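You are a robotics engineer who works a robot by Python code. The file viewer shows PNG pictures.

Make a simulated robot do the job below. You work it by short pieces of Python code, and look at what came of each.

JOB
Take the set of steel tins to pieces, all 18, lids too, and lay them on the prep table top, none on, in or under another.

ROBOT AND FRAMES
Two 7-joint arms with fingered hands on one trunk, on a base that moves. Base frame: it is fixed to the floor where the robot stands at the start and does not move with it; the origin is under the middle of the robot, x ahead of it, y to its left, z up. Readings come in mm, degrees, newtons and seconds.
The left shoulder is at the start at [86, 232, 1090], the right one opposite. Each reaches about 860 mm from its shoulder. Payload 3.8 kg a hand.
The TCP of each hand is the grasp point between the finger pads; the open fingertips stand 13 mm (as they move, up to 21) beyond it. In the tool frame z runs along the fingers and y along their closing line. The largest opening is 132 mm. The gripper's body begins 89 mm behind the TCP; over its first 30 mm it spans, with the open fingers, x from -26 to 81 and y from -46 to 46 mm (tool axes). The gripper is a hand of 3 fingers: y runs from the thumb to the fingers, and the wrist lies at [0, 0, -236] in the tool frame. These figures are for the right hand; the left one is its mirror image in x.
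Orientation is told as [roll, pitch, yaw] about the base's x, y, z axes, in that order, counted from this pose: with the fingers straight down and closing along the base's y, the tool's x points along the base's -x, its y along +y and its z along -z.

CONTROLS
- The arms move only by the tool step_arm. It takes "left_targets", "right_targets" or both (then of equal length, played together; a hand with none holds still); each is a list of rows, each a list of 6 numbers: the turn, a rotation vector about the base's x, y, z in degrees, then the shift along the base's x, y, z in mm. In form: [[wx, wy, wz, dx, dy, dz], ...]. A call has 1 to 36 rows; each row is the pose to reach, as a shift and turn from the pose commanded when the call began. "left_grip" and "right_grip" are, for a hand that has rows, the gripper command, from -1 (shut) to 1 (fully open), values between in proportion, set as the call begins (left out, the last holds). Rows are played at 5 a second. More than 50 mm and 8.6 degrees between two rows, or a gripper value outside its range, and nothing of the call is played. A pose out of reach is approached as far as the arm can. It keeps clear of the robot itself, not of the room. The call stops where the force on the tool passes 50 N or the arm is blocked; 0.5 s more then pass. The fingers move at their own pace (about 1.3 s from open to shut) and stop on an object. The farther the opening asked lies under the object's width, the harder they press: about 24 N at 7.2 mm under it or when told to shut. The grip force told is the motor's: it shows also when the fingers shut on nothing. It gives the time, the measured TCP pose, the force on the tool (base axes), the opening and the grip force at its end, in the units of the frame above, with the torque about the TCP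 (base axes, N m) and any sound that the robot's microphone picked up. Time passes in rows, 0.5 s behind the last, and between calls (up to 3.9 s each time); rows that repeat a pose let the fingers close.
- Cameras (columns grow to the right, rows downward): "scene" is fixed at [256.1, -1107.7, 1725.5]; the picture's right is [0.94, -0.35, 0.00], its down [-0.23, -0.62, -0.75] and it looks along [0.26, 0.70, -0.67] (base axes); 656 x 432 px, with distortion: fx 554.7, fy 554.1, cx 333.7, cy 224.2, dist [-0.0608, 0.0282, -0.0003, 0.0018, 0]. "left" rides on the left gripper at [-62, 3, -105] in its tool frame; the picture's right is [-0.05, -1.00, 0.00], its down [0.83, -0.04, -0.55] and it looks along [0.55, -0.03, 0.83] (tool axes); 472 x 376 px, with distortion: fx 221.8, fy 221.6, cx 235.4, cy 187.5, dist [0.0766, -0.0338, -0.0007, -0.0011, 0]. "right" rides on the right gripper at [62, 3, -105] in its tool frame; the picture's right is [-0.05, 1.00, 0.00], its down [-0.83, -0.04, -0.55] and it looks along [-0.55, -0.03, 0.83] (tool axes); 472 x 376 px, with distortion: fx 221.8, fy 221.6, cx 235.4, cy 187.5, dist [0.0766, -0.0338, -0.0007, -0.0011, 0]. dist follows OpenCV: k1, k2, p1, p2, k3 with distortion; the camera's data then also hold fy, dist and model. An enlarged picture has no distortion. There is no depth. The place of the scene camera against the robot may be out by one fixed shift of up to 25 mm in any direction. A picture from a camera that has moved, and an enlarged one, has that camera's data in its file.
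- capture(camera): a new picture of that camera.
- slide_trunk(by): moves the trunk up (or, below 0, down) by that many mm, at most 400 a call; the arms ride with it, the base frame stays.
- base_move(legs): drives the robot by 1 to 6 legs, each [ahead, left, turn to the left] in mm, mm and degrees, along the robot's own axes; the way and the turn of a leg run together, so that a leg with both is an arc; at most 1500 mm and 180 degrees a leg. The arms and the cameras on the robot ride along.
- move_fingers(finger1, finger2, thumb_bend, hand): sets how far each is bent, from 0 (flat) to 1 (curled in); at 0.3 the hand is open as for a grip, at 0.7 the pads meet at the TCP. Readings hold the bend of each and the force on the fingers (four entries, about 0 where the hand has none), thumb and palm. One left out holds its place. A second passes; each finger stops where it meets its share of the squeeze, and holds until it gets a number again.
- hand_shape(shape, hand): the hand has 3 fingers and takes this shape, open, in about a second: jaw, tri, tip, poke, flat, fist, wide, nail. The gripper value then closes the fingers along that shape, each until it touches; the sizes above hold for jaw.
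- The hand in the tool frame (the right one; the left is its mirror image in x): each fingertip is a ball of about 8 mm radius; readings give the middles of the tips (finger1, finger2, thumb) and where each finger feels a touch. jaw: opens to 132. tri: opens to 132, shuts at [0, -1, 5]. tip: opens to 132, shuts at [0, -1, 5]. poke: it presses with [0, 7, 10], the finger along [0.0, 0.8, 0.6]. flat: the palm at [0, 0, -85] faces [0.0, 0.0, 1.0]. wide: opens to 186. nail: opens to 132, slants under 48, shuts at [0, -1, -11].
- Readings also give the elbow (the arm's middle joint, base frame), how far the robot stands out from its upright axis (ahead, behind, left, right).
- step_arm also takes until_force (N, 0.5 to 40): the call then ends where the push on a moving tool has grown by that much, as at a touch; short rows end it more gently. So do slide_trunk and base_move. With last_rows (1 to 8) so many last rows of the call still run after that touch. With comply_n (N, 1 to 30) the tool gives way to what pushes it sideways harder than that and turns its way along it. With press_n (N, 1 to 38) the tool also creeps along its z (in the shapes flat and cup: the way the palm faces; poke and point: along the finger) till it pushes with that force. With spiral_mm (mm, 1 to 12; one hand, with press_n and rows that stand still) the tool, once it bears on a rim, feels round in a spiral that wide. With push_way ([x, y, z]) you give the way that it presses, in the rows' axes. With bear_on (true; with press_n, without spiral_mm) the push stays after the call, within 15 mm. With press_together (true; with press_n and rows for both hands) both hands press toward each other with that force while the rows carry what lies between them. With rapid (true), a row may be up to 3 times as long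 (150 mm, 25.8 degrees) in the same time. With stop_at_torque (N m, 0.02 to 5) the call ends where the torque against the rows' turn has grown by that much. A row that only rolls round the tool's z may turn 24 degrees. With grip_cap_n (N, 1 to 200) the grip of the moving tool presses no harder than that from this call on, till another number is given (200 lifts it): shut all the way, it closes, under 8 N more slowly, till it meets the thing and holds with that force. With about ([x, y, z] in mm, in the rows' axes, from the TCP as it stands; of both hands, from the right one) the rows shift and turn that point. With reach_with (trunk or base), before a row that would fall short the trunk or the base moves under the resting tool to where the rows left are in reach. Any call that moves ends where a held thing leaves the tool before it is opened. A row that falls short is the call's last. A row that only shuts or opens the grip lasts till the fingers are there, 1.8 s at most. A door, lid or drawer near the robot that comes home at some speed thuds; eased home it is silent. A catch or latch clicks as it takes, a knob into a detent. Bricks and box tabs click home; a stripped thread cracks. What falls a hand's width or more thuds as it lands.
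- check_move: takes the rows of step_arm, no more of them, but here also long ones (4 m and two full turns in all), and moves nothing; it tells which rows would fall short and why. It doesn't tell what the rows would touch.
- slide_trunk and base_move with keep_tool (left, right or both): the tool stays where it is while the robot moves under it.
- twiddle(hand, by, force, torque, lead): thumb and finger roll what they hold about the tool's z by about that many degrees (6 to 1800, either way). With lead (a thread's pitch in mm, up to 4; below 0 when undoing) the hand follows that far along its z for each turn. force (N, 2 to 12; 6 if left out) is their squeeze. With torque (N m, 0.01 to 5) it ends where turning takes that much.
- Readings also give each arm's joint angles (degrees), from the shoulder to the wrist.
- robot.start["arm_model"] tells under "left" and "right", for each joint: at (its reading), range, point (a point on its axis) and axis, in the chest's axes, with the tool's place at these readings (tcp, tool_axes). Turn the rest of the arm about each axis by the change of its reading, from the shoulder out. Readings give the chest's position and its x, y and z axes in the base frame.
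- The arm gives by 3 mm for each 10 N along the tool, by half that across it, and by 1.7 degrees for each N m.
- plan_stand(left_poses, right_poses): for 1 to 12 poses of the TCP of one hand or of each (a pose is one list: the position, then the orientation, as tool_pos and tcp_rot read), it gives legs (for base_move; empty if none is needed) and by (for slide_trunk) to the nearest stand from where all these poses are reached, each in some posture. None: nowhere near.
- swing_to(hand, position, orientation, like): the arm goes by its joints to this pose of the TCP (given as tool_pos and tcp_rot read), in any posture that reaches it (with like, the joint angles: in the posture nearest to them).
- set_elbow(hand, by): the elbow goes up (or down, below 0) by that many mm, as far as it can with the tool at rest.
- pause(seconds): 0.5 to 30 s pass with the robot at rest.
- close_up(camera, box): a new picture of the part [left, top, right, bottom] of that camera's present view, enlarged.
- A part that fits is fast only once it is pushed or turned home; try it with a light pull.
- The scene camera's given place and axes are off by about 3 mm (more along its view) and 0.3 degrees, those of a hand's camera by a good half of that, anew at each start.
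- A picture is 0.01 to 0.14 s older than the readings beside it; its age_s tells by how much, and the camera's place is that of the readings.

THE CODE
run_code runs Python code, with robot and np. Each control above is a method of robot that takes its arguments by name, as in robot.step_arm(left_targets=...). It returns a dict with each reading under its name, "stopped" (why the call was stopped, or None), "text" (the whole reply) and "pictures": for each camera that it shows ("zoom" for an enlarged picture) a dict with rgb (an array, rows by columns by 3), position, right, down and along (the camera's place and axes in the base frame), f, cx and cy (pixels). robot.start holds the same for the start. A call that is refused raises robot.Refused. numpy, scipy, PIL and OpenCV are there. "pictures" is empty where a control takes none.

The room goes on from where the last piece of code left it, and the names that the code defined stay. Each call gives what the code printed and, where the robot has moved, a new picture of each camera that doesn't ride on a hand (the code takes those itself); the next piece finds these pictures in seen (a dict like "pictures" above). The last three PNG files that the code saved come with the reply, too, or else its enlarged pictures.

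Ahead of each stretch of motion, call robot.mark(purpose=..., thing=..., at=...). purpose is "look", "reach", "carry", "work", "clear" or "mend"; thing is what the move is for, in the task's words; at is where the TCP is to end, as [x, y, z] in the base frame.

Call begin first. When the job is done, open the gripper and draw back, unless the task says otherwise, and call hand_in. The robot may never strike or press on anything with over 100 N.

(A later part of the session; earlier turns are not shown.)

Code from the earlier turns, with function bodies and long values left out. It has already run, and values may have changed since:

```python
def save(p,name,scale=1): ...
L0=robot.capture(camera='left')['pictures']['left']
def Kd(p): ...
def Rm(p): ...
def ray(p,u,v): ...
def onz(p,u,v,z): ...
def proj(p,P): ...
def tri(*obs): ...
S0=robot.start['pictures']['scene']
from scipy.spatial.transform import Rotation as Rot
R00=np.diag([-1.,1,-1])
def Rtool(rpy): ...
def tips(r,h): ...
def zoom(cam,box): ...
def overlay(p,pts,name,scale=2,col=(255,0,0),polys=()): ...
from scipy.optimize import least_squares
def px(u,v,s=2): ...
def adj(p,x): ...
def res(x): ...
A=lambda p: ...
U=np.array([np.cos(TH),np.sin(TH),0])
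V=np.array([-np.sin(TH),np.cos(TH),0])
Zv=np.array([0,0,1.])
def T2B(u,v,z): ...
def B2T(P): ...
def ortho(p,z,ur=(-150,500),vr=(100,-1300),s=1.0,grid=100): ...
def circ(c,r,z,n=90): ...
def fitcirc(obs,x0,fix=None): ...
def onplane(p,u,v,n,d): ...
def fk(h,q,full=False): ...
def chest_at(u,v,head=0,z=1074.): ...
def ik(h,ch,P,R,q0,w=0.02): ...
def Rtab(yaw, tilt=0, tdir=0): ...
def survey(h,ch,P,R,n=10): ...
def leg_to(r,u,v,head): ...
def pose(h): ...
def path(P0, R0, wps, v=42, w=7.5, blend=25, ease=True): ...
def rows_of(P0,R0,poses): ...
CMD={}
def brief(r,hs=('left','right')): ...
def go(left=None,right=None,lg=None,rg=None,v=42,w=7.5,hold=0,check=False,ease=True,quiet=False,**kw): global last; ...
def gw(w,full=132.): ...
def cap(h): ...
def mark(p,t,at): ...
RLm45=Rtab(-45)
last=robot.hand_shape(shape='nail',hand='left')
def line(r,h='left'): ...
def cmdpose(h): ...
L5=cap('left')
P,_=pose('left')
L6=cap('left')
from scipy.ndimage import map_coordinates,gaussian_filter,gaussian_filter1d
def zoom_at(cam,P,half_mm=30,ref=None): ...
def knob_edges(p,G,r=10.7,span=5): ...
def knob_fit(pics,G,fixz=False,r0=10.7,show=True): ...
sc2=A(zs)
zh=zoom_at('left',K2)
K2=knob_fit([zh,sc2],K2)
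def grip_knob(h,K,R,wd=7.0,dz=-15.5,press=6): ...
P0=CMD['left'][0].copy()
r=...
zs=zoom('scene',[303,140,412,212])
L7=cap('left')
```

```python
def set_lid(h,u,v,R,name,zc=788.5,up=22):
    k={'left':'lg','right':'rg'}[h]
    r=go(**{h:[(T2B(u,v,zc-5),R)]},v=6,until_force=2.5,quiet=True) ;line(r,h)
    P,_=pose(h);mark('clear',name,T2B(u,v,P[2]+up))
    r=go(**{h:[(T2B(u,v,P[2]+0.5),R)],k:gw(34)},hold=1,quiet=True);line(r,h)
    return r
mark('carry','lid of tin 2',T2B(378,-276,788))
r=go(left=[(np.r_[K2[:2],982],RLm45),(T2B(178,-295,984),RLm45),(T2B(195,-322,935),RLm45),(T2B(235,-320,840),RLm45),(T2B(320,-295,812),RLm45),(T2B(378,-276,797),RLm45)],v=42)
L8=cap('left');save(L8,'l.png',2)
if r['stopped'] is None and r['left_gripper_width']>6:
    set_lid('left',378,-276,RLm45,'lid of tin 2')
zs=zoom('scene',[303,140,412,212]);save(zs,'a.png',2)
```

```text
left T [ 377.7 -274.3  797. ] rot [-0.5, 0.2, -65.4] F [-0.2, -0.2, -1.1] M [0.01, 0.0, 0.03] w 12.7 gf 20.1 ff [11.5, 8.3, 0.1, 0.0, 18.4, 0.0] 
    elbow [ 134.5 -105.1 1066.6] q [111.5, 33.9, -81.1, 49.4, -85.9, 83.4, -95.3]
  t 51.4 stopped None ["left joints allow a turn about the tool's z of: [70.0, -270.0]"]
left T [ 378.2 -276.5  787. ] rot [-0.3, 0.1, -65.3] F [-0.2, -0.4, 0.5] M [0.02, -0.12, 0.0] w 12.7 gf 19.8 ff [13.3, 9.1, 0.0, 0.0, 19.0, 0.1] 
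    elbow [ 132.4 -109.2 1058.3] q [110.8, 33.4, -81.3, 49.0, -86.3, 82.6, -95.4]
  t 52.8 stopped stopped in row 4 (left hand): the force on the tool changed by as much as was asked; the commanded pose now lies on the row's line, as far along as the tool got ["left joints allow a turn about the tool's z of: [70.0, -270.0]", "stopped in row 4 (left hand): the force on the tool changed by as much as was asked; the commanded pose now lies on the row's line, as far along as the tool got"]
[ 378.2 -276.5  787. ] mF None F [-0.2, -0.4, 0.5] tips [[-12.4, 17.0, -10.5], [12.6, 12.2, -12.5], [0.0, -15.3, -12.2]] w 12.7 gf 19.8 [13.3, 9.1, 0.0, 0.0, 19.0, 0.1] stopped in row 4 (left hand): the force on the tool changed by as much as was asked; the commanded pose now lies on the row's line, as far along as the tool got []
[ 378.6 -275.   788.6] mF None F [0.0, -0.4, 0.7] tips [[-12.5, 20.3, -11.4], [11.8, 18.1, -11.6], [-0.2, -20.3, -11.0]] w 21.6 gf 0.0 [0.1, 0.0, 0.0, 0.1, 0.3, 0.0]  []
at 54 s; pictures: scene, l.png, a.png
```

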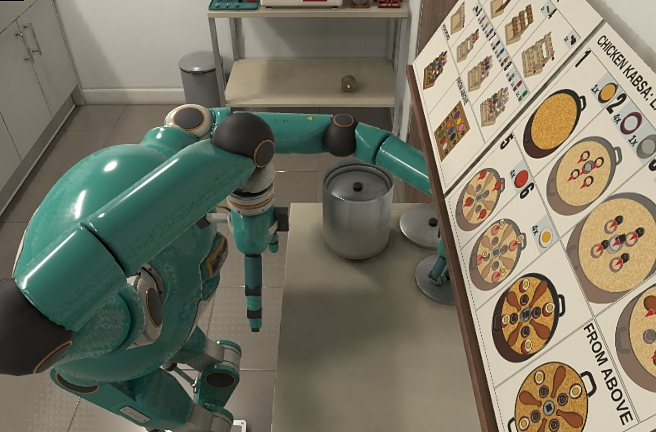

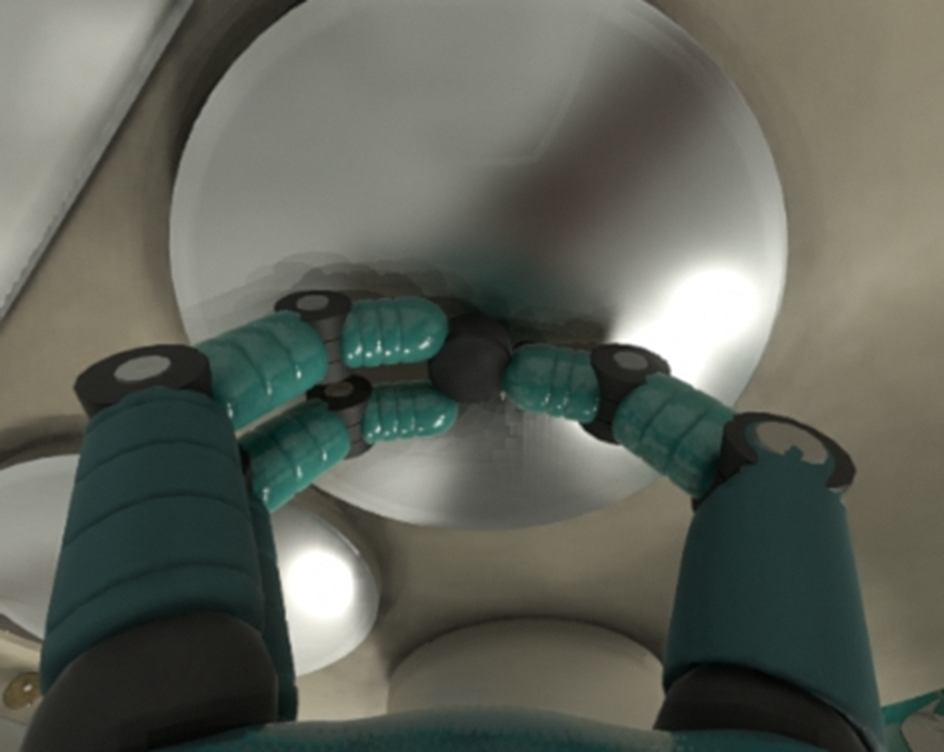

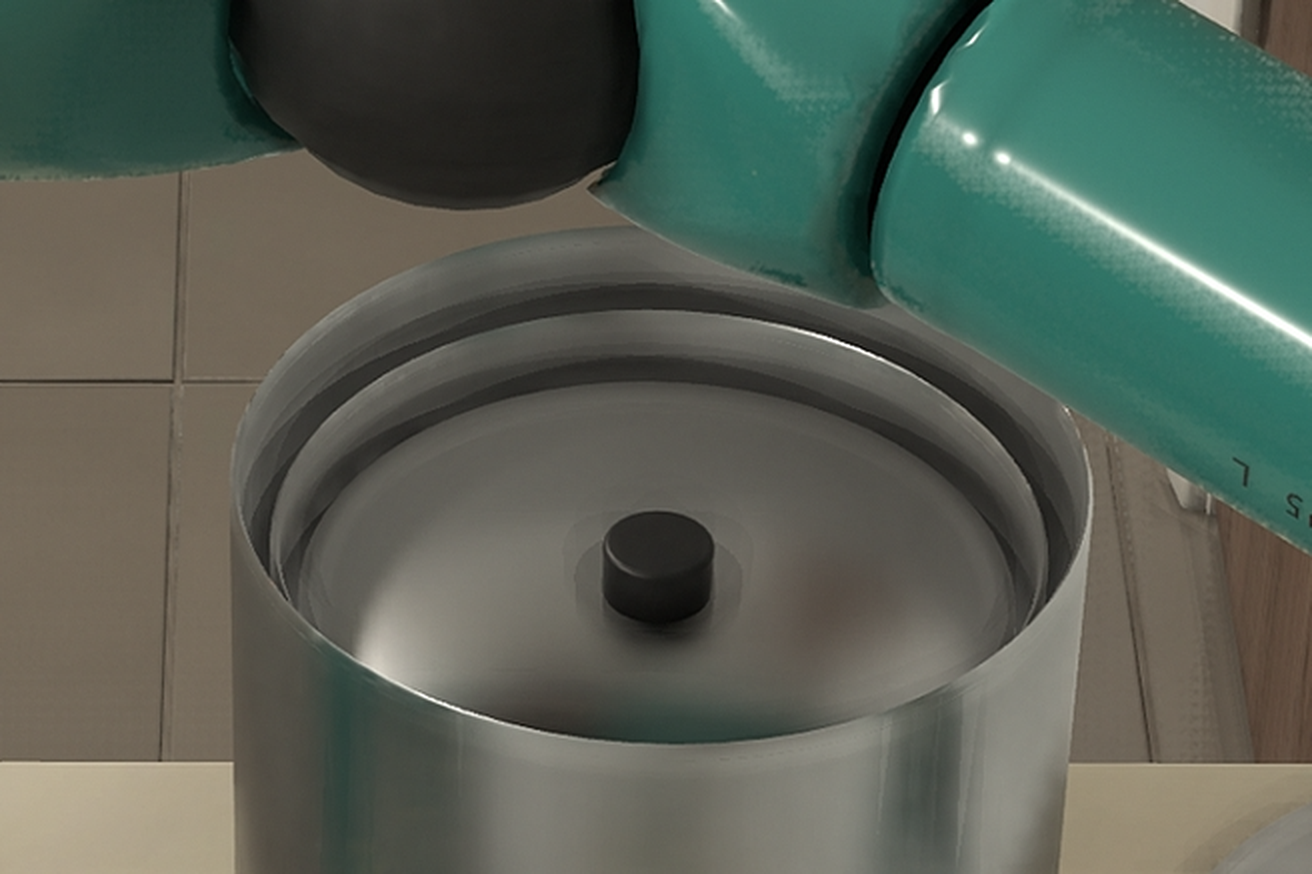

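```python
sc3=A(zs)
for z in(939,941,943): K3=knob_fit([sc3],T2B(170,-131,z),fixz=True,r0=10.3,show=False)
for z in(941,943,945): print('rim2',*(lambda x:(B2T(np.r_[x[0][:2],z]),x[0][2],x[1]))(fitcirc([(sc3,*px(*q)) for q in[(271,545),(330,417),(480,333),(650,310),(800,331),(960,412),(1047,545),(287,595)]],[679,-177,75,0],fix=z)))
print('lid3',fitcirc([(sc3,*px(*q)) for q in[(300,590),(400,452),(650,382),(900,450),(1016,590)]],[679,-177,68,0],fix=929))
# finger geometry from left camera pictures (tool frame)
def toolpt(r,h,P): return Rtool(r[h+'_tcp_rot']).T@(np.array(P)-np.array(r[h+'_tool_pos']))
Lc=cap('left');save(Lc,'l.png',2)
r=last
def on_toolx(p,r,h,u,v,x):
    o,w=ray(p,u,v);R=Rtool(r[h+'_tcp_rot']);o=R.T@(o-np.array(r[h+'_tool_pos']));w=R.T@w
    return o+w*(x-o[0])/w[0]
# L8: gripping the knob
class _:pass
def camtool(u,v,x):
    p=dict(position=np.array([-62,3,-105.]),right=np.array([-.0521,-.9986,0]),down=np.array([.83,-.043,-.556]),along=np.array([.555,-.029,.831]),f=221.8,fy=221.6,cx=235.4,cy=187.5,dist=L0['dist'])
    o,w=ray(p,*px(u,v));return o+w*(x-o[0])/w[0]
print('thumb distal knuckle',camtool(628,360,-10),'outer',camtool(668,372,-10))
print('thumb mid knuckle',camtool(790,440,-12),'outer',camtool(855,465,-12))
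print('f1 distal knuckle',camtool(312,302,-22),'outer',camtool(276,308,-22))
print('f1 mid knuckle',camtool(142,369,-23),'outer',camtool(75,388,-23))
print('thumb ball',camtool(540,383,0),'f1 ball',camtool(412,332,-12))
print('--- tip shape at 40 (L3)')
print('thumb distal',camtool(630,353,-10),'outer',camtool(672,365,-10),'mid',camtool(777,433,-12),'outer',camtool(845,462,-12))
print('f1 distal',camtool(293,290,-22),'outer',camtool(257,297,-22),'mid',camtool(170,364,-23),'outer',camtool(105,382,-23))
print('--- open (L0)')
print('thumb ball',camtool(738,355,0),'distal',camtool(783,364,-10),'outer',camtool(830,378,-10),'mid',camtool(813,450,-12),'outer',camtool(881,478,-12))
print('f1 ball',camtool(197,290,-12),'distal',camtool(148,292,-22),'outer',camtool(104,302,-22),'mid',camtool(100,377,-23),'outer',camtool(27,398,-23))
```

```text
knob T [ 170.  -126.4  939. ] r 10.35 med res 0.05
knob T [ 169.9 -129.   941. ] r 10.34 med res 0.05
knob T [ 169.8 -131.6  943. ] r 10.33 med res 0.04
rim2 [ 169.8 -126.5  941. ] 73.75994156547749 1.0685963760209773
rim2 [ 169.6 -129.1  943. ] 73.57109143731483 1.0658841428812593
rim2 [ 169.5 -131.7  945. ] 73.38206756990752 1.0631097291812637
lid3 (array([ 679.5, -175.5,   68.8,  929. ]), np.float64(0.9737957464874398))
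thumb distal knuckle [-10.  -35.6 -18. ] outer [-10.  -43.1 -22.4]
thumb mid knuckle [-12.  -54.6 -45.9] outer [-12.  -61.7 -51.4]
f1 distal knuckle [-22.   33.4 -20.7] outer [-22.   39.2 -24.3]
f1 mid knuckle [-23.   49.3 -48.7] outer [-23.   54.8 -53.9]
thumb ball [ -0.  -17.4 -14.2] f1 ball [-12.   14.3 -12.9]
--- tip shape at 40 (L3)
thumb distal [-10.  -37.1 -14.7] outer [-10.  -45.1 -19.4] mid [-12.  -53.4 -44.2] outer [-12.  -60.5 -50.8]
f1 distal [-22.   38.8 -15.4] outer [-22.   44.5 -19.8] mid [-23.   46.3 -47.1] outer [-23.   52.  -52.3]
--- open (L0)
thumb ball [  0.  -75.3   4. ] distal [-10.  -71.2 -16.9] outer [-10.  -78.3 -22.1] mid [-12.  -57.  -48.2] outer [-12.  -63.8 -54.1]
f1 ball [-12.   70.4   3.6] distal [-22.   65.  -20.4] outer [-22.   69.7 -25.8] mid [-23.   53.4 -51.1] outer [-23.   58.9 -56.5]
at 54 s; pictures: l.png
```

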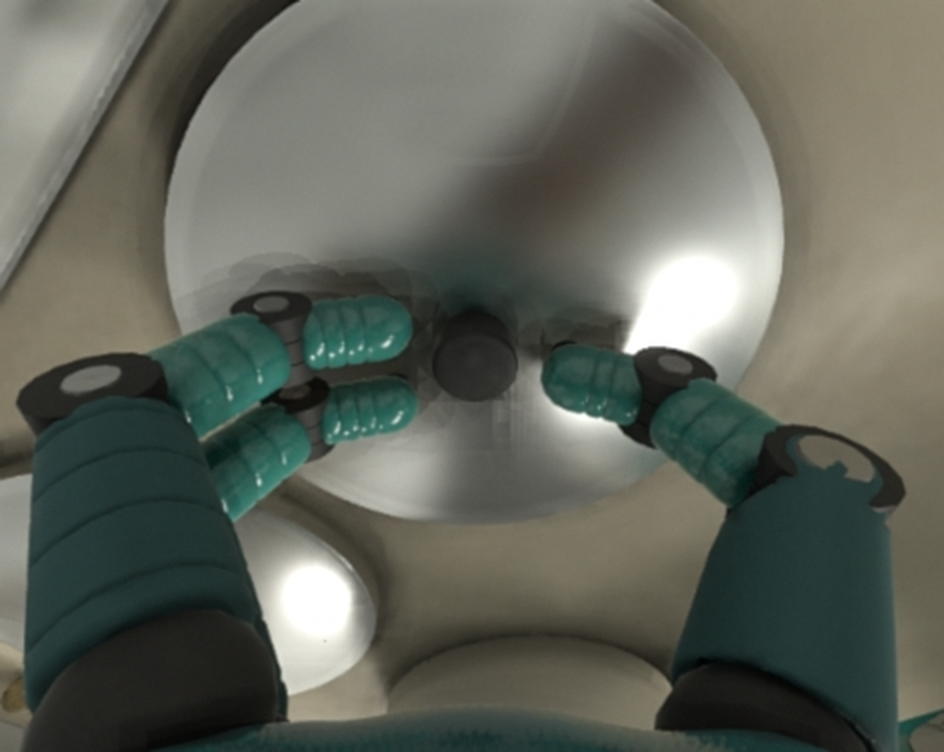

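```python
K3=T2B(169.8,-130.8,942.3)
mark('reach','lid of tin 3',K3+[0,0,-15])
r=go(left=[(T2B(374,-278,815),RLm45),(T2B(255,-315,845),RLm45),(T2B(190,-298,950),RLm45),(T2B(175,-240,985),RLm45),(np.r_[K3[:2],978],RLm45),(np.r_[K3[:2],948],RLm45)],lg=gw(29),v=45)
zh=zoom_at('left',K3);K3=knob_fit([zh,sc3],K3,r0=10.3)
Rr=cap('right');save(Rr,'r.png',2)
```

```text
left T [ 170.  -128.8  948.5] rot [-0.3, 0.1, -65.4] F [0.3, -0.7, 0.2] M [-0.02, 0.02, 0.0] w 30.3 gf 0.0 ff [0.0, 0.0, 0.0, 0.1, 0.1, 0.1] 
    elbow [  -0.8  117.6 1159.5] q [116.2, 84.3, -72.0, 117.3, -73.0, 92.9, -74.4]
  t 56.7 stopped None ["left joints allow a turn about the tool's z of: [100.0, -250.0]"]
knob T [ 170.  -131.4  943. ] r 10.11 med res 0.16
at 57 s; pictures: scene, k0.png, k1.png, r.png
```

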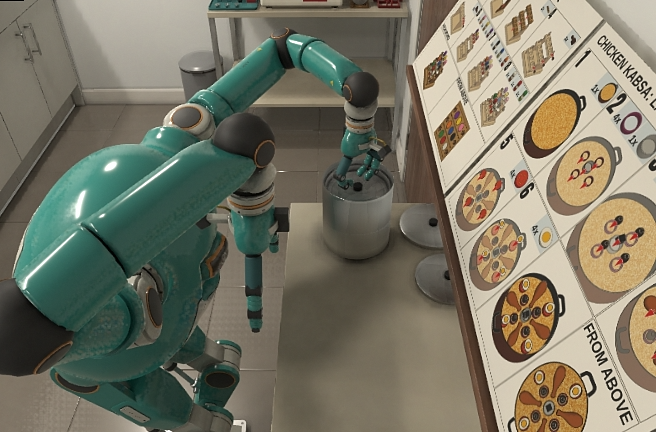

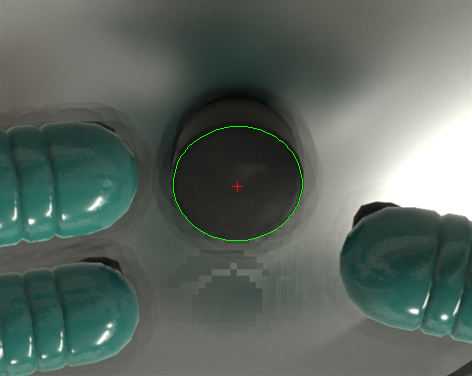

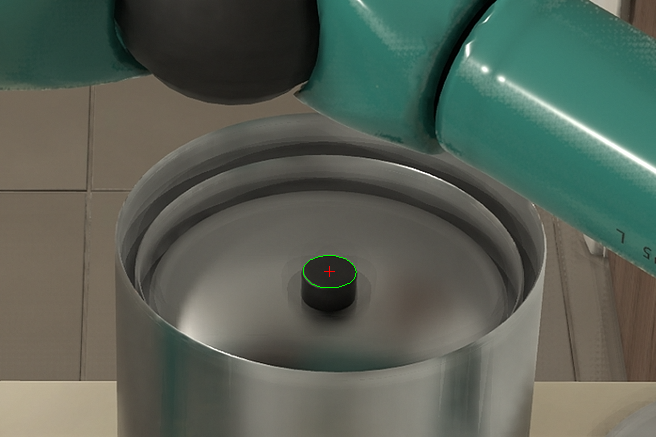

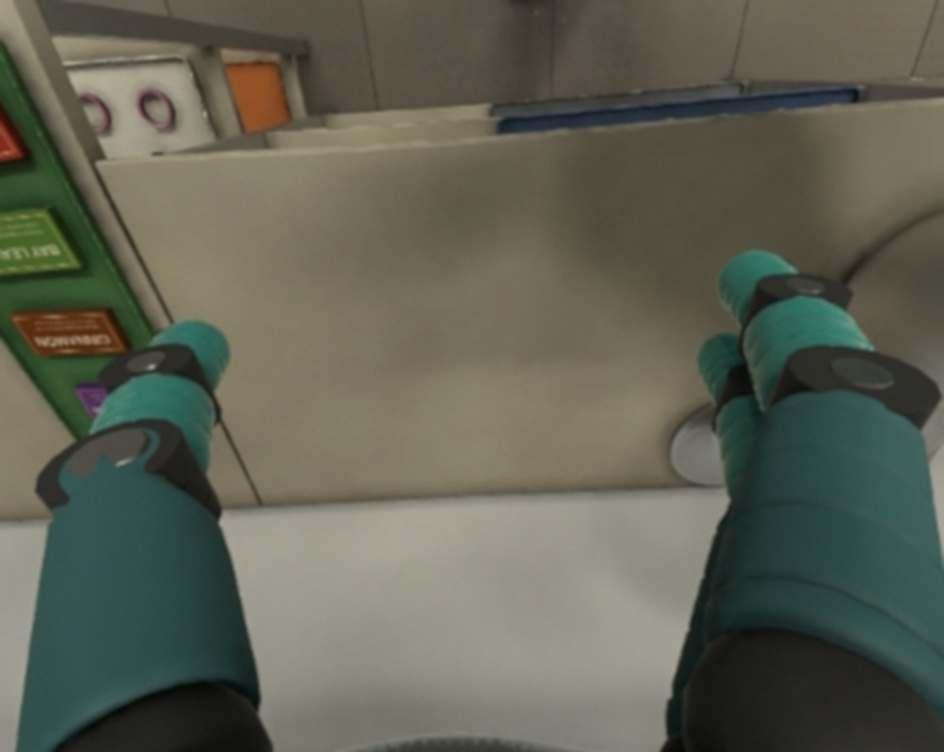

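```python
r=grip_knob('left',K3,RLm45,dz=-15.3)
mark('work','lid of tin 3',K3+[0,0,10])
P0=CMD['left'][0].copy()
for dz in(7.5,9,10.5,13,16):
    r=go(left=[(P0+[0,0,dz],RLm45)],v=4,quiet=True);line(r)
    if r['stopped'] or 'pop' in r['text'] or r['left_tool_pos'][2]>P0[2]+10: break
L7=cap('left');save(L7,'l.png',2)
```

```text
[ 168.5 -131.1  927.9] mF None F [1.0, 0.1, 0.9] tips [[-11.7, 23.0, -10.9], [11.8, 23.1, -10.9], [-0.4, -24.6, -13.0]] w 30.3 gf 0.1 [1.3, 0.0, 0.0, 0.1, 0.3, 0.1]  []
[ 169.4 -129.5  927.7] mF [-0.32, 1.14, 6.27] F [0.3, 0.8, 5.5] tips [[-11.9, 15.5, -12.3], [12.1, 13.2, -13.2], [0.7, -14.6, -13.0]] w 15.2 gf 24.1 [12.8, 8.9, 0.0, 0.0, 19.6, 0.1]  []
[ 168.8 -129.3  929.4] mF None F [-1.4, 0.1, -7.9] tips [[-11.6, 15.7, -11.0], [12.3, 12.1, -12.3], [-0.4, -14.6, -12.4]] w 12.9 gf 23.1 [12.2, 10.0, 0.0, 0.0, 16.9, 0.0]  []
[ 169.9 -129.5  929.6] mF None F [0.4, 0.0, -11.0] tips [[-12.3, 16.4, -10.0], [12.3, 12.1, -12.3], [-0.4, -14.6, -12.4]] w 12.7 gf 20.1 [11.6, 10.6, 0.0, 0.1, 14.7, 0.0]  []
[ 170.7 -129.9  935.4] mF None F [0.1, 0.2, -0.5] tips [[-12.3, 16.4, -10.0], [11.7, 13.5, -13.5], [-0.4, -14.6, -12.4]] w 13.5 gf 21.6 [9.9, 9.4, 0.1, 0.0, 16.4, 0.0]  ['heard: pop']
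at 62 s; pictures: scene, l.png
```

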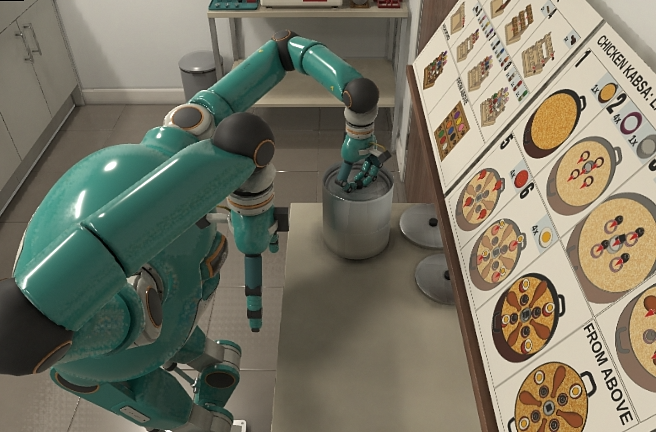

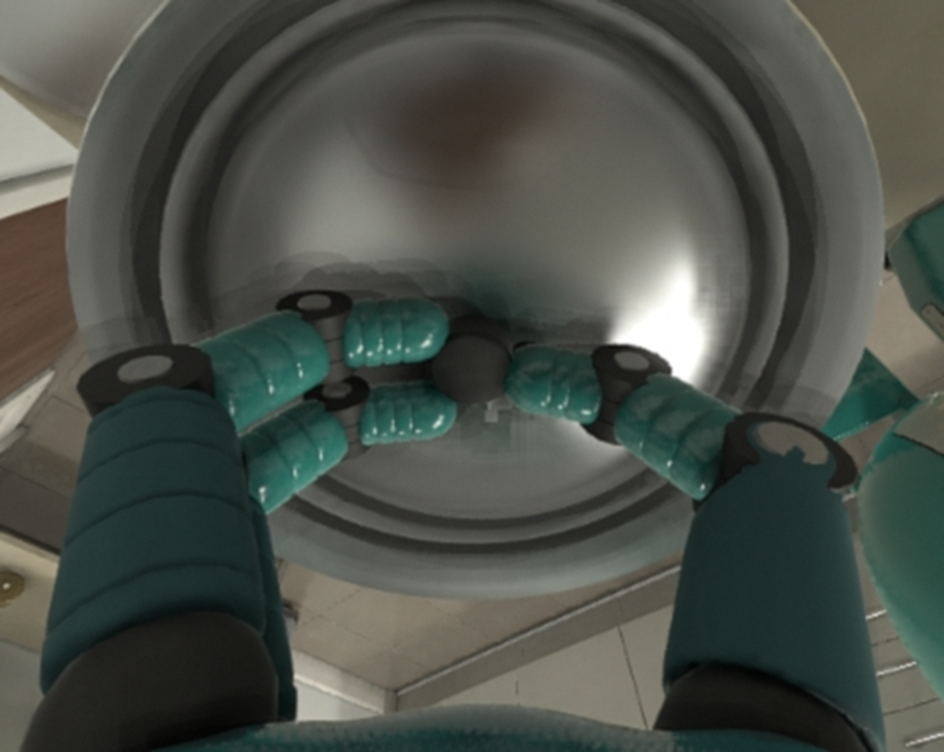

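```python
mark('carry','lid of tin 3',T2B(385,-437,788))
r=go(left=[(np.r_[K3[:2],986],RLm45)],v=30,quiet=True);line(r)
if r['stopped'] is None and r['left_gripper_width']>9:
    leg=leg_to(last,-276,-615,-20.4);print(leg)
    last=robot.base_move(legs=[leg]);CMD.clear();brief(last);print(B2T([*last['robot x, y, heading'][:2],0]),last['robot x, y, heading'])
    wp=[(T2B(200,-410,930),RLm45),(T2B(238,-425,845),RLm45),(T2B(320,-435,812),RLm45),(T2B(385,-437,796),RLm45)]
    c=go(left=wp,check=True)
    if last['stopped'] is None and 'every row is in reach' in c['text']:
        r=go(left=wp,v=42)
        if r['stopped'] is None and r['left_gripper_width']>6: set_lid('left',385,-437,RLm45,'lid of tin 3',zc=788)
zs=zoom('scene',[303,140,412,212]);save(zs,'a.png',2)
Rr=cap('right');save(Rr,'r.png',2)
```

```text
[ 169.4 -130.2  985.9] mF None F [0.0, -0.3, -1.2] tips [[-12.3, 16.4, -10.0], [11.7, 13.5, -13.5], [-0.4, -14.6, -12.4]] w 13.5 gf 21.9 [10.7, 10.3, 0.0, 0.0, 16.7, 0.1]  []
[3.739186219872812, -251.728712453662, 0.3000000000000007]
left T [ 170.7 -381.4  985.8] rot [-0.2, 0.2, -65.1] F [-0.3, 0.6, -0.6] M [0.05, 0.01, -0.02] w 13.6 gf 21.9 ff [11.5, 10.6, 0.0, 0.0, 17.5, 0.0] 
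    elbow [   1.6 -138.3 1166.9] q [118.9, 83.5, -68.6, 114.5, -69.8, 98.1, -74.3]
right T [  16.8 -851.9 1129.2] rot [0.1, 0.0, -20.3] F [-0.1, 0.0, -1.2] M [0.03, 0.02, 0.0] w 132.0 gf 0.0 ff [0.0, 0.0, 0.0, 0.0, 0.0, 0.1] 
    elbow [ -178.  -1071.9  1307.6] q [36.8, 137.7, 32.5, 117.0, -30.2, 96.7, 142.0]
  t 65.6 stopped None []
[-273.4 -618.5    0. ] [93.4, -478.6, -20.5]
9 rows every row is in reach
left fingertips at the last pose, as now bent (base frame): [[793.0, -541.0, 805.0], [781.0, -520.0, 808.0], [760.0, -543.0, 807.0]]
left T [ 384.9 -436.4  794.9] rot [-0.2, 0.2, -65.6] F [0.4, -0.1, -0.3] M [0.05, -0.03, 0.04] w 10.0 gf 10.5 ff [9.9, 5.2, 0.0, 0.0, 7.4, 0.1] 
    elbow [ 121.1 -293.9 1062.4] q [106.4, 44.1, -77.0, 54.8, -88.8, 83.8, -101.4]
  t 67.7 stopped None ["left joints allow a turn about the tool's z of: [70.0, -270.0]"]
left T [ 386.  -435.6  789.9] rot [0.0, -0.1, -65.6] F [0.3, 0.3, 0.2] M [0.03, -0.02, 0.01] w 11.1 gf 10.4 ff [10.3, 0.2, 0.0, 0.0, 9.7, 0.0] 
    elbow [ 121.5 -295.5 1060. ] q [106.0, 43.8, -77.1, 54.5, -89.2, 83.2, -101.5]
  t 69.0 stopped stopped in row 4 (left hand): the force on the tool changed by as much as was asked; the commanded pose now lies on the row's line, as far along as the tool got ["left joints allow a turn about the tool's z of: [70.0, -270.0]", "stopped in row 4 (left hand): the force on the tool changed by as much as was asked; the commanded pose now lies on the row's line, as far along as the tool got"]
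[ 386.  -435.6  789.9] mF None F [0.3, 0.3, 0.2] tips [[-11.4, 15.2, -10.8], [11.6, 9.8, -12.0], [-0.2, -15.4, -11.8]] w 11.1 gf 10.4 [10.3, 0.2, 0.0, 0.0, 9.7, 0.0] stopped in row 4 (left hand): the force on the tool changed by as much as was asked; the commanded pose now lies on the row's line, as far along as the tool got []
[ 384.2 -436.3  791. ] mF None F [0.4, -0.3, 0.5] tips [[-12.2, 20.4, -9.3], [12.5, 15.2, -12.0], [0.1, -20.5, -9.6]] w 17.8 gf 0.1 [0.1, 0.0, 0.0, 0.0, 0.0, 0.1]  []
at 70 s; pictures: scene, a.png, r.png
```

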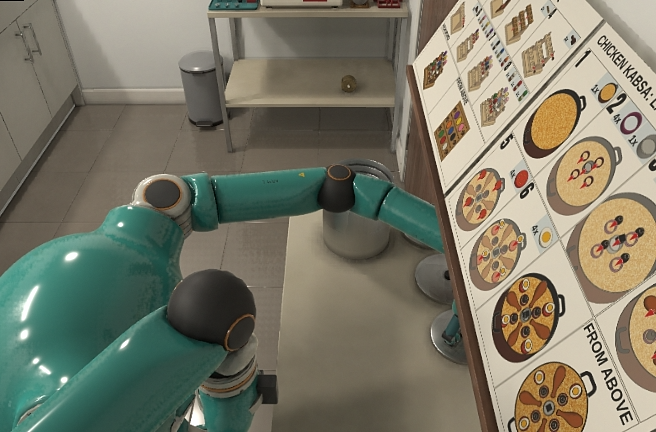

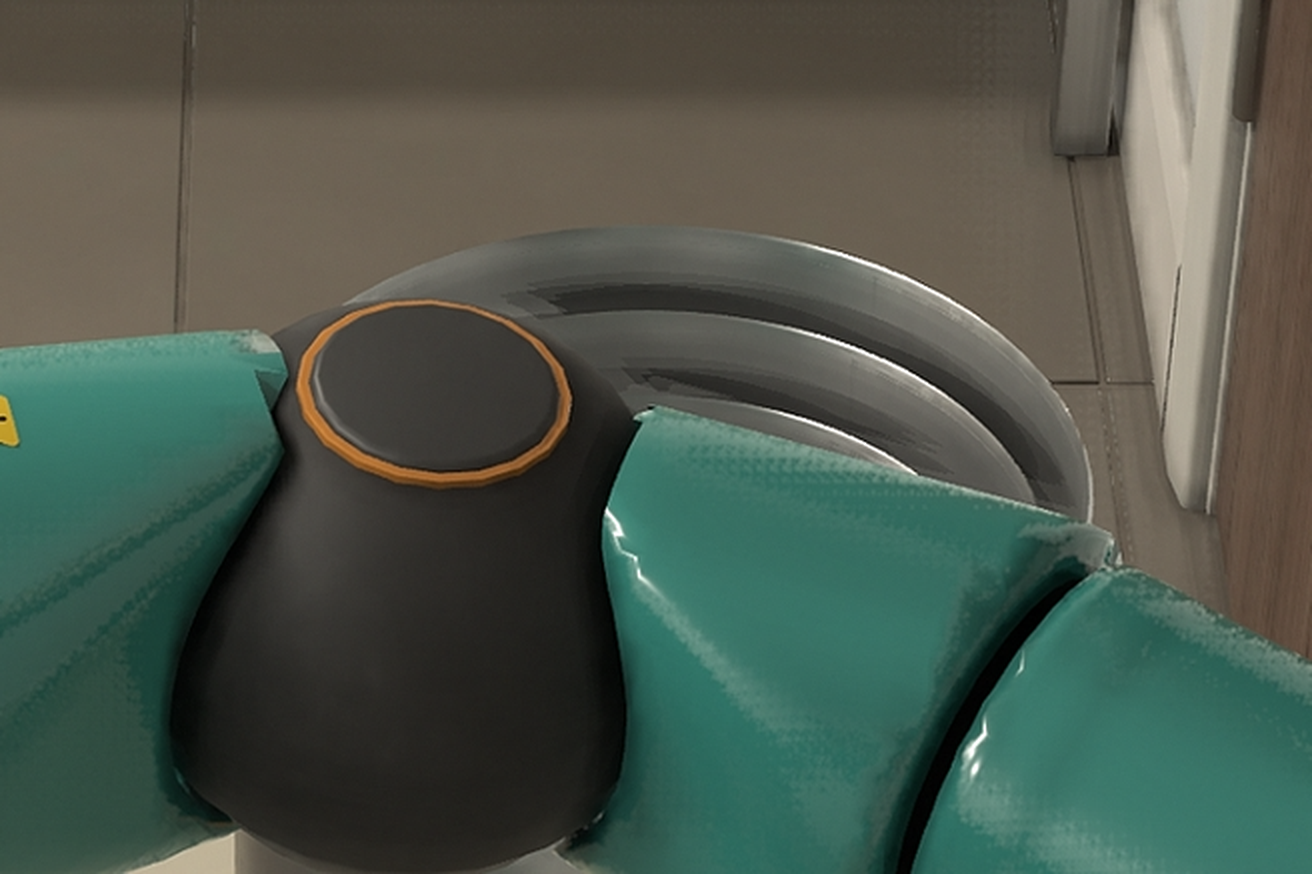

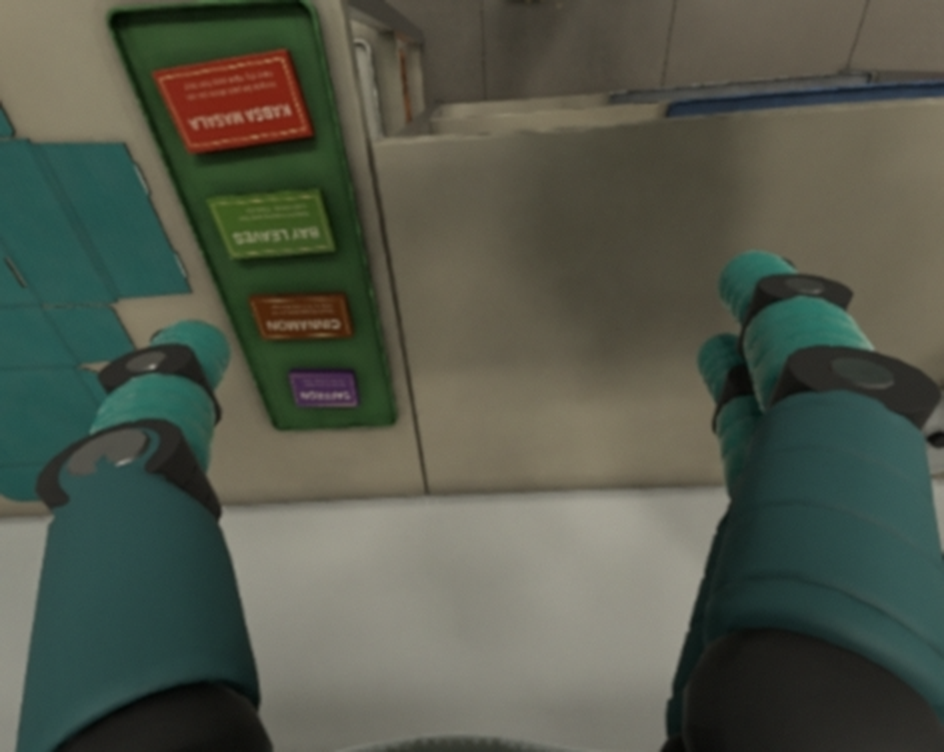

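```python
def Rside(psi,pitch,hand='right'):
    # fingers point along table direction psi (0 = to wall, 90 = left), pitched down; camera on top
    a=np.radians(psi);p=np.radians(pitch);hd=np.cos(a)*U+np.sin(a)*V
    z=hd*np.cos(p)-Zv*np.sin(p);x=hd*np.sin(p)+Zv*np.cos(p)
    if hand=='left': x=-x
    return np.c_[x,np.cross(z,x),z]
def rpy(R): return Rot.from_matrix(R@R00).as_euler('xyz',degrees=True).tolist()
def chest_now(): return np.array(last['chest position']),np.array(last['chest axes']).T
def longcheck(h,P,R):
    P0,R0=cmdpose(h);c=robot.check_move(**{h+'_targets':rows_of(P0,R0,[(P,R)])});return c['text']
for sv in(-618,-500):
  ch=chest_at(-274,sv)
  print('stand',sv)
  for nm,P,R in[('nest 70',T2B(170,-131,987),Rside(70,10)),('nest 85',T2B(170,-131,987),Rside(85,10)),('nest 70 up',T2B(170,-131,1075),Rside(70,10)),('T4',T2B(205,-603,885),Rside(70,10)),('T4 45',T2B(205,-603,885),Rside(45,10)),('T6',T2B(210,-845,850),Rside(60,15)),('T7',T2B(70,-800,835),Rside(80,20))]:
    q,e,pts=ik('right',ch,P,R,np.array([60,30,-30,80,-60,30,0.]))
    print(' ',nm,round(e,1),q,'elbow',B2T(pts[3]))
print(longcheck('right',T2B(170,-131,987),Rside(75,10)))
print(robot.plan_stand(left_poses=[T2B(170,-131,912).tolist()+rpy(Rtab(75)),T2B(170,-131,1050).tolist()+rpy(Rtab(75))],right_poses=[T2B(170,-131,987).tolist()+rpy(Rside(75,10)),T2B(170,-131,1075).tolist()+rpy(Rside(75,10))])['text'])
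```

```text
stand -618
  nest 70 0.0 [ 109.   -13.5  -61.1   55.  -159.6   24.   -43.9] elbow [  48.6 -645.  1004.6]
  nest 85 0.1 [ 109.   -14.   -53.7   44.   -90.    19.5 -120.7] elbow [  48.4 -643.7 1007.7]
  nest 70 up 0.0 [ 123.    -9.   -62.6   56.3 -146.2   27.   -41.7] elbow [  61.1 -644.9 1077.7]
  T4 0.0 [  68.8   65.6  -59.2  122.4 -127.7    4.6  -75.8] elbow [    4.1 -1092.1   966.5]
  T4 45 0.1 [  36.    26.6  -26.   134.5 -162.    47.1  -78.2] elbow [-116.8 -969.6  771.3]
  T6 0.0 [  19.9   44.9   14.4  114.2  -76.2   57.8 -144.7] elbow [ -189.1 -1085.3   830.9]
  T7 0.0 [   9.8   40.9   17.7  127.8  -72.7   75.3 -149.7] elbow [ -247.5 -1075.9   824.2]
stand -500
  nest 70 0.0 [  95.5    5.8  -59.2   90.4 -160.4   37.6  -46.7] elbow [  93.6 -638.7  950.9]
  nest 85 0.0 [ 106.    13.5  -69.    82.6 -121.6   15.1  -71.3] elbow [ 119.8 -660.1 1012.2]
  nest 70 up 0.0 [ 108.9    9.4  -57.7   91.2 -150.6   41.5  -42.4] elbow [ 115.8 -634.8 1029.2]
  T4 0.0 [  32.    45.6   -2.8  118.9  -78.7   49.1 -138.5] elbow [-125.8 -953.8  831.5]
  T4 45 0.0 [  27.    55.9  -16.8  136.8 -148.7   26.8  -68.8] elbow [-147.6 -992.4  866.2]
  T6 0.0 [  21.2   44.7   29.2   97.3  -68.1   77.  -156. ] elbow [-184.5 -971.3  835.3]
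  T7 0.0 [  11.6   38.2   35.4  111.8  -65.6   97.2 -158. ] elbow [-243.7 -952.6  818.9]
right hand would fall short: row 1 (row 1: joint 2, 7 at its end (1 is at the shoulder); short by 570.0 mm and 94.0 degrees; the last pose is in reach with the trunk moved by -100.0 mm; with reach_with the robot looks for a place from which the rows are in reach)
right fingertips at the last pose, as now bent (base frame): [[742.0, -214.0, 998.0], [740.0, -217.0, 974.0], [619.0, -130.0, 987.0]]
legs: [[-75.0, 300.0, 0.0]]
by: 0.0
at 70 s; pictures: scene
```

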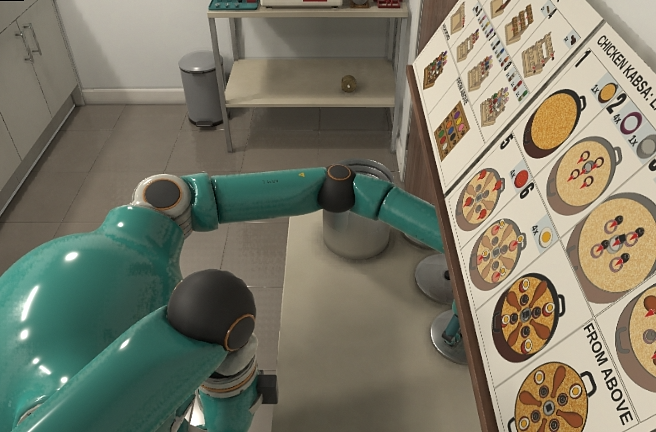

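```python
def PP(u,v,z,R): return T2B(u,v,z).tolist()+rpy(R)
for du,dv in[(0,100),(0,150),(0,200),(0,250),(40,150),(40,200)]:
    out=[]
    for psi,p in[(50,10),(65,10),(80,10),(65,25)]:
        t=robot.plan_stand(right_poses=[PP(170+du,-131-dv,987,Rside(psi,p)),PP(170+du,-131-dv,1070,Rside(psi,p))])
        out.append((psi,p,t['legs'],t['by']))
    t=robot.plan_stand(left_poses=[PP(170+du,-131-dv,912,Rtab(65)),PP(170+du,-131-dv,1050,Rtab(65))])
    print(du,dv,out,'left',t['legs'],t['by'])
```

```text
0 100 [(50, 10, [[-75.0, 75.0, 0.0]], -100.0), (65, 10, [], -100.0), (80, 10, [[-75.0, 150.0, 0.0]], -100.0), (65, 25, [[-75.0, 75.0, 0.0], [0.0, 0.0, 15.0]], 0.0)] left [] 0.0
0 150 [(50, 10, [], -100.0), (65, 10, [], -100.0), (80, 10, [], -100.0), (65, 25, [], -100.0)] left [] 0.0
0 200 [(50, 10, [], -100.0), (65, 10, [], -100.0), (80, 10, [], -100.0), (65, 25, [], 100.0)] left [] 0.0
0 250 [(50, 10, [], -100.0), (65, 10, [], -100.0), (80, 10, [], -100.0), (65, 25, [], 100.0)] left [] 0.0
40 150 [(50, 10, [], -100.0), (65, 10, [], -100.0), (80, 10, [[-75.0, 75.0, 0.0], [0.0, 0.0, 15.0]], 0.0), (65, 25, [[-75.0, 75.0, 0.0], [0.0, 0.0, 15.0]], 0.0)] left [] 0.0
40 200 [(50, 10, [], 100.0), (65, 10, [], -100.0), (80, 10, [], -100.0), (65, 25, [], -100.0)] left [] 0.0
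at 70 s; pictures: scene
```

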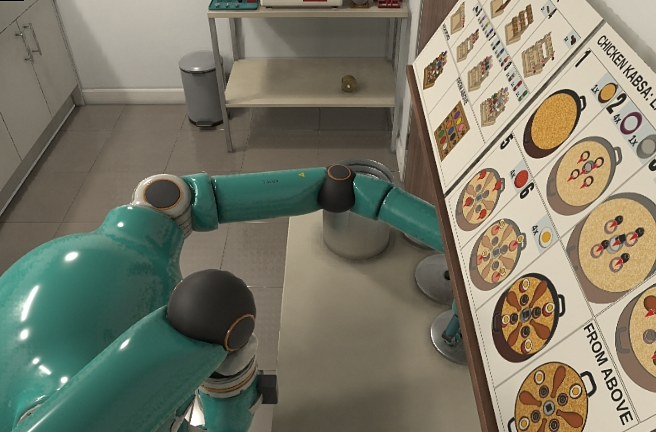

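```python
RL65=Rtab(65)
K4=T2B(170,-130.8,927.3)
mark('reach','lid of tin 4',K4+[0,0,-15])
r=go(left=[(T2B(378,-437,816),RLm45),(T2B(255,-420,845),Rtab(-20)),(T2B(190,-385,935),Rtab(20)),(T2B(172,-335,995),RL65)],lg=gw(27),v=45,w=8.3)
for du,dv in[(0,150),(0,200),(30,200),(0,250)]:
    out=[]
    for psi,p in[(50,10),(65,10),(80,10)]:
        t=robot.plan_stand(right_poses=[PP(170+du,-131-dv,987,Rside(psi,p)),PP(170+du,-131-dv,1070,Rside(psi,p))])
        out.append((psi,p,t['legs'],t['by']))
    print(du,dv,out)
print(longcheck('right',T2B(135,-405,1000),Rside(65,10)))
zs=zoom('scene',[303,140,412,212]);save(zs,'a.png',2)
```

```text
left T [ 170.  -335.6  994.9] rot [0.0, 0.4, 44.6] F [0.0, -0.1, 0.3] M [0.02, -0.01, 0.03] w 26.9 gf 0.0 ff [0.0, 0.0, 0.0, 0.0, 0.1, 0.1] 
    elbow [ -27.  -117.6 1175.3] q [116.6, 89.6, -67.3, 113.1, -69.7, 99.2, 27.9]
  t 73.5 stopped None ["left joints allow a turn about the tool's z of: [200.0, -140.0]"]
0 150 [(50, 10, [], 0.0), (65, 10, [], 0.0), (80, 10, [], 0.0)]
0 200 [(50, 10, [], 0.0), (65, 10, [], 0.0), (80, 10, [], 0.0)]
30 200 [(50, 10, [], 0.0), (65, 10, [], 0.0), (80, 10, [], 0.0)]
0 250 [(50, 10, [], 0.0), (65, 10, [], 0.0), (80, 10, [], 0.0)]
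right hand would fall short: row 1 (row 1: joint 2, 7 at its end (1 is at the shoulder); short by 210.0 mm and 57.0 degrees; another posture of the arm reaches the last pose; with reach_with the robot looks for a place from which the rows are in reach)
right fingertips at the last pose, as now bent (base frame): [[607.0, -469.0, 1011.0], [604.0, -472.0, 988.0], [500.0, -365.0, 1000.0]]
at 73 s; pictures: scene, a.png
```

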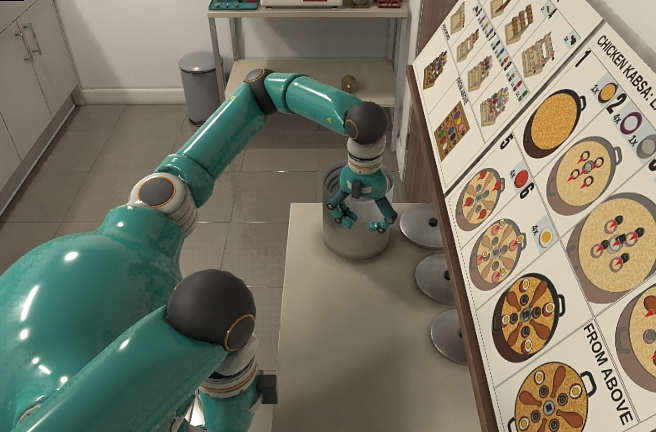

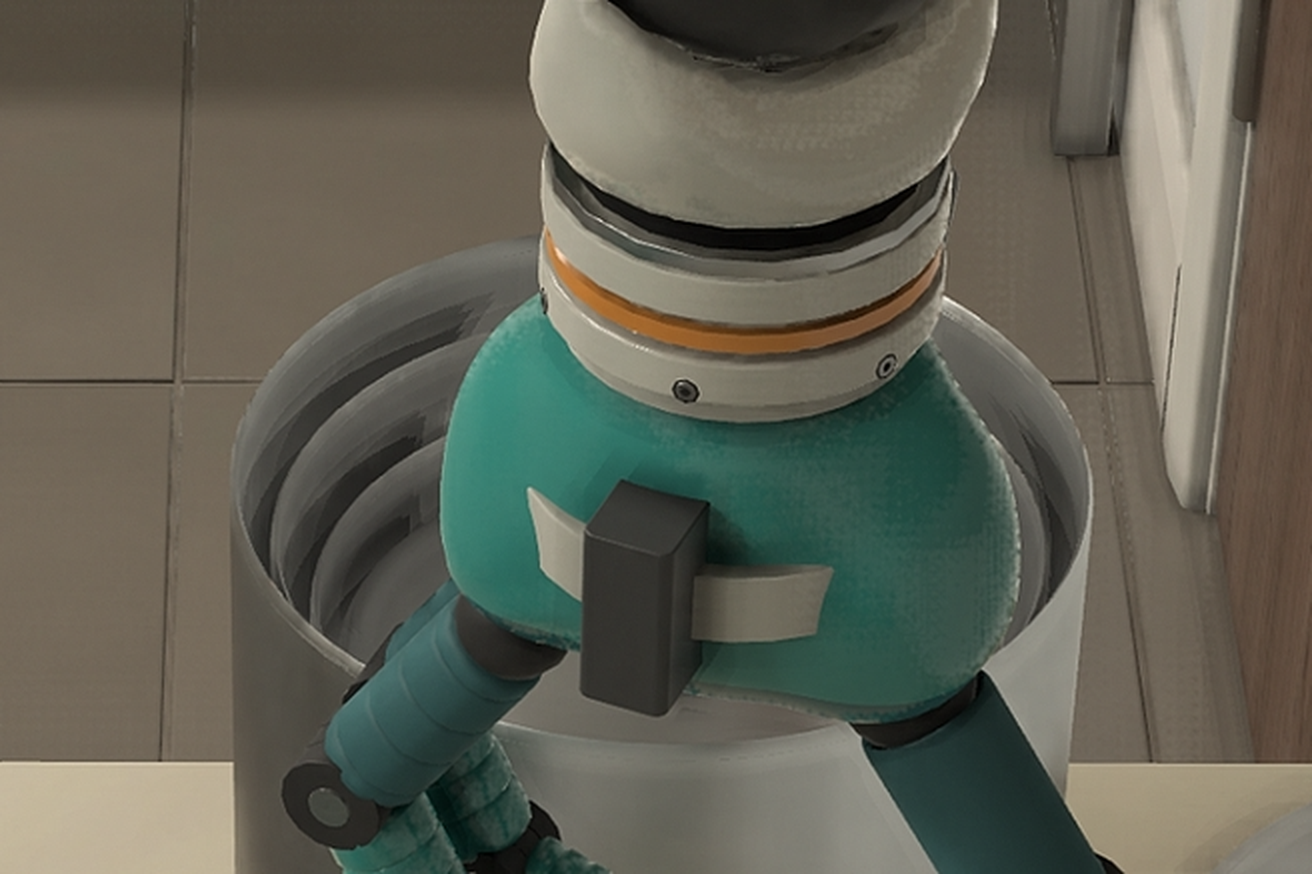

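```python
r=go(left=[(np.r_[K4[:2],985],RL65),(np.r_[K4[:2],962],RL65)],v=45)
zh=zoom_at('left',K4);K4=knob_fit([zh],K4,r0=10.2)
Lh=cap('left');save(Lh,'l.png',2)
for du,dv in[(0,0),(0,60),(0,110)]:
    out=[]
    for psi,p in[(50,10),(65,10),(80,10)]:
        t=robot.plan_stand(right_poses=[PP(170+du-75*np.cos(np.radians(psi)),-131-dv-75*np.sin(np.radians(psi)),995,Rside(psi,p))])
        out.append((psi,p,t['legs'],t['by']))
    print(du,dv,out)
```

```text
left T [ 169.  -130.3  961.7] rot [0.2, 0.2, 44.9] F [-0.7, 0.4, 0.1] M [-0.02, 0.03, 0.02] w 26.9 gf 0.0 ff [0.0, 0.1, 0.0, 0.0, 0.0, 0.1] 
    elbow [-123.4  -78.  1169.3] q [106.8, 108.5, -72.8, 97.3, -73.6, 94.4, -9.4]
  t 75.2 stopped None ["left joints allow a turn about the tool's z of: [160.0, -180.0]"]
knob T [ 172.3 -128.6  931.2] r 10.2 med res 0.04
0 0 [(50, 10, [[-75.0, 75.0, 0.0]], 0.0), (65, 10, [[-75.0, 75.0, 0.0]], 0.0), (80, 10, [[-75.0, 150.0, 0.0]], 0.0)]
0 60 [(50, 10, [], 0.0), (65, 10, [], 0.0), (80, 10, [], 0.0)]
0 110 [(50, 10, [], 0.0), (65, 10, [], 0.0), (80, 10, [], 0.0)]
at 75 s; pictures: scene, k0.png, l.png
```

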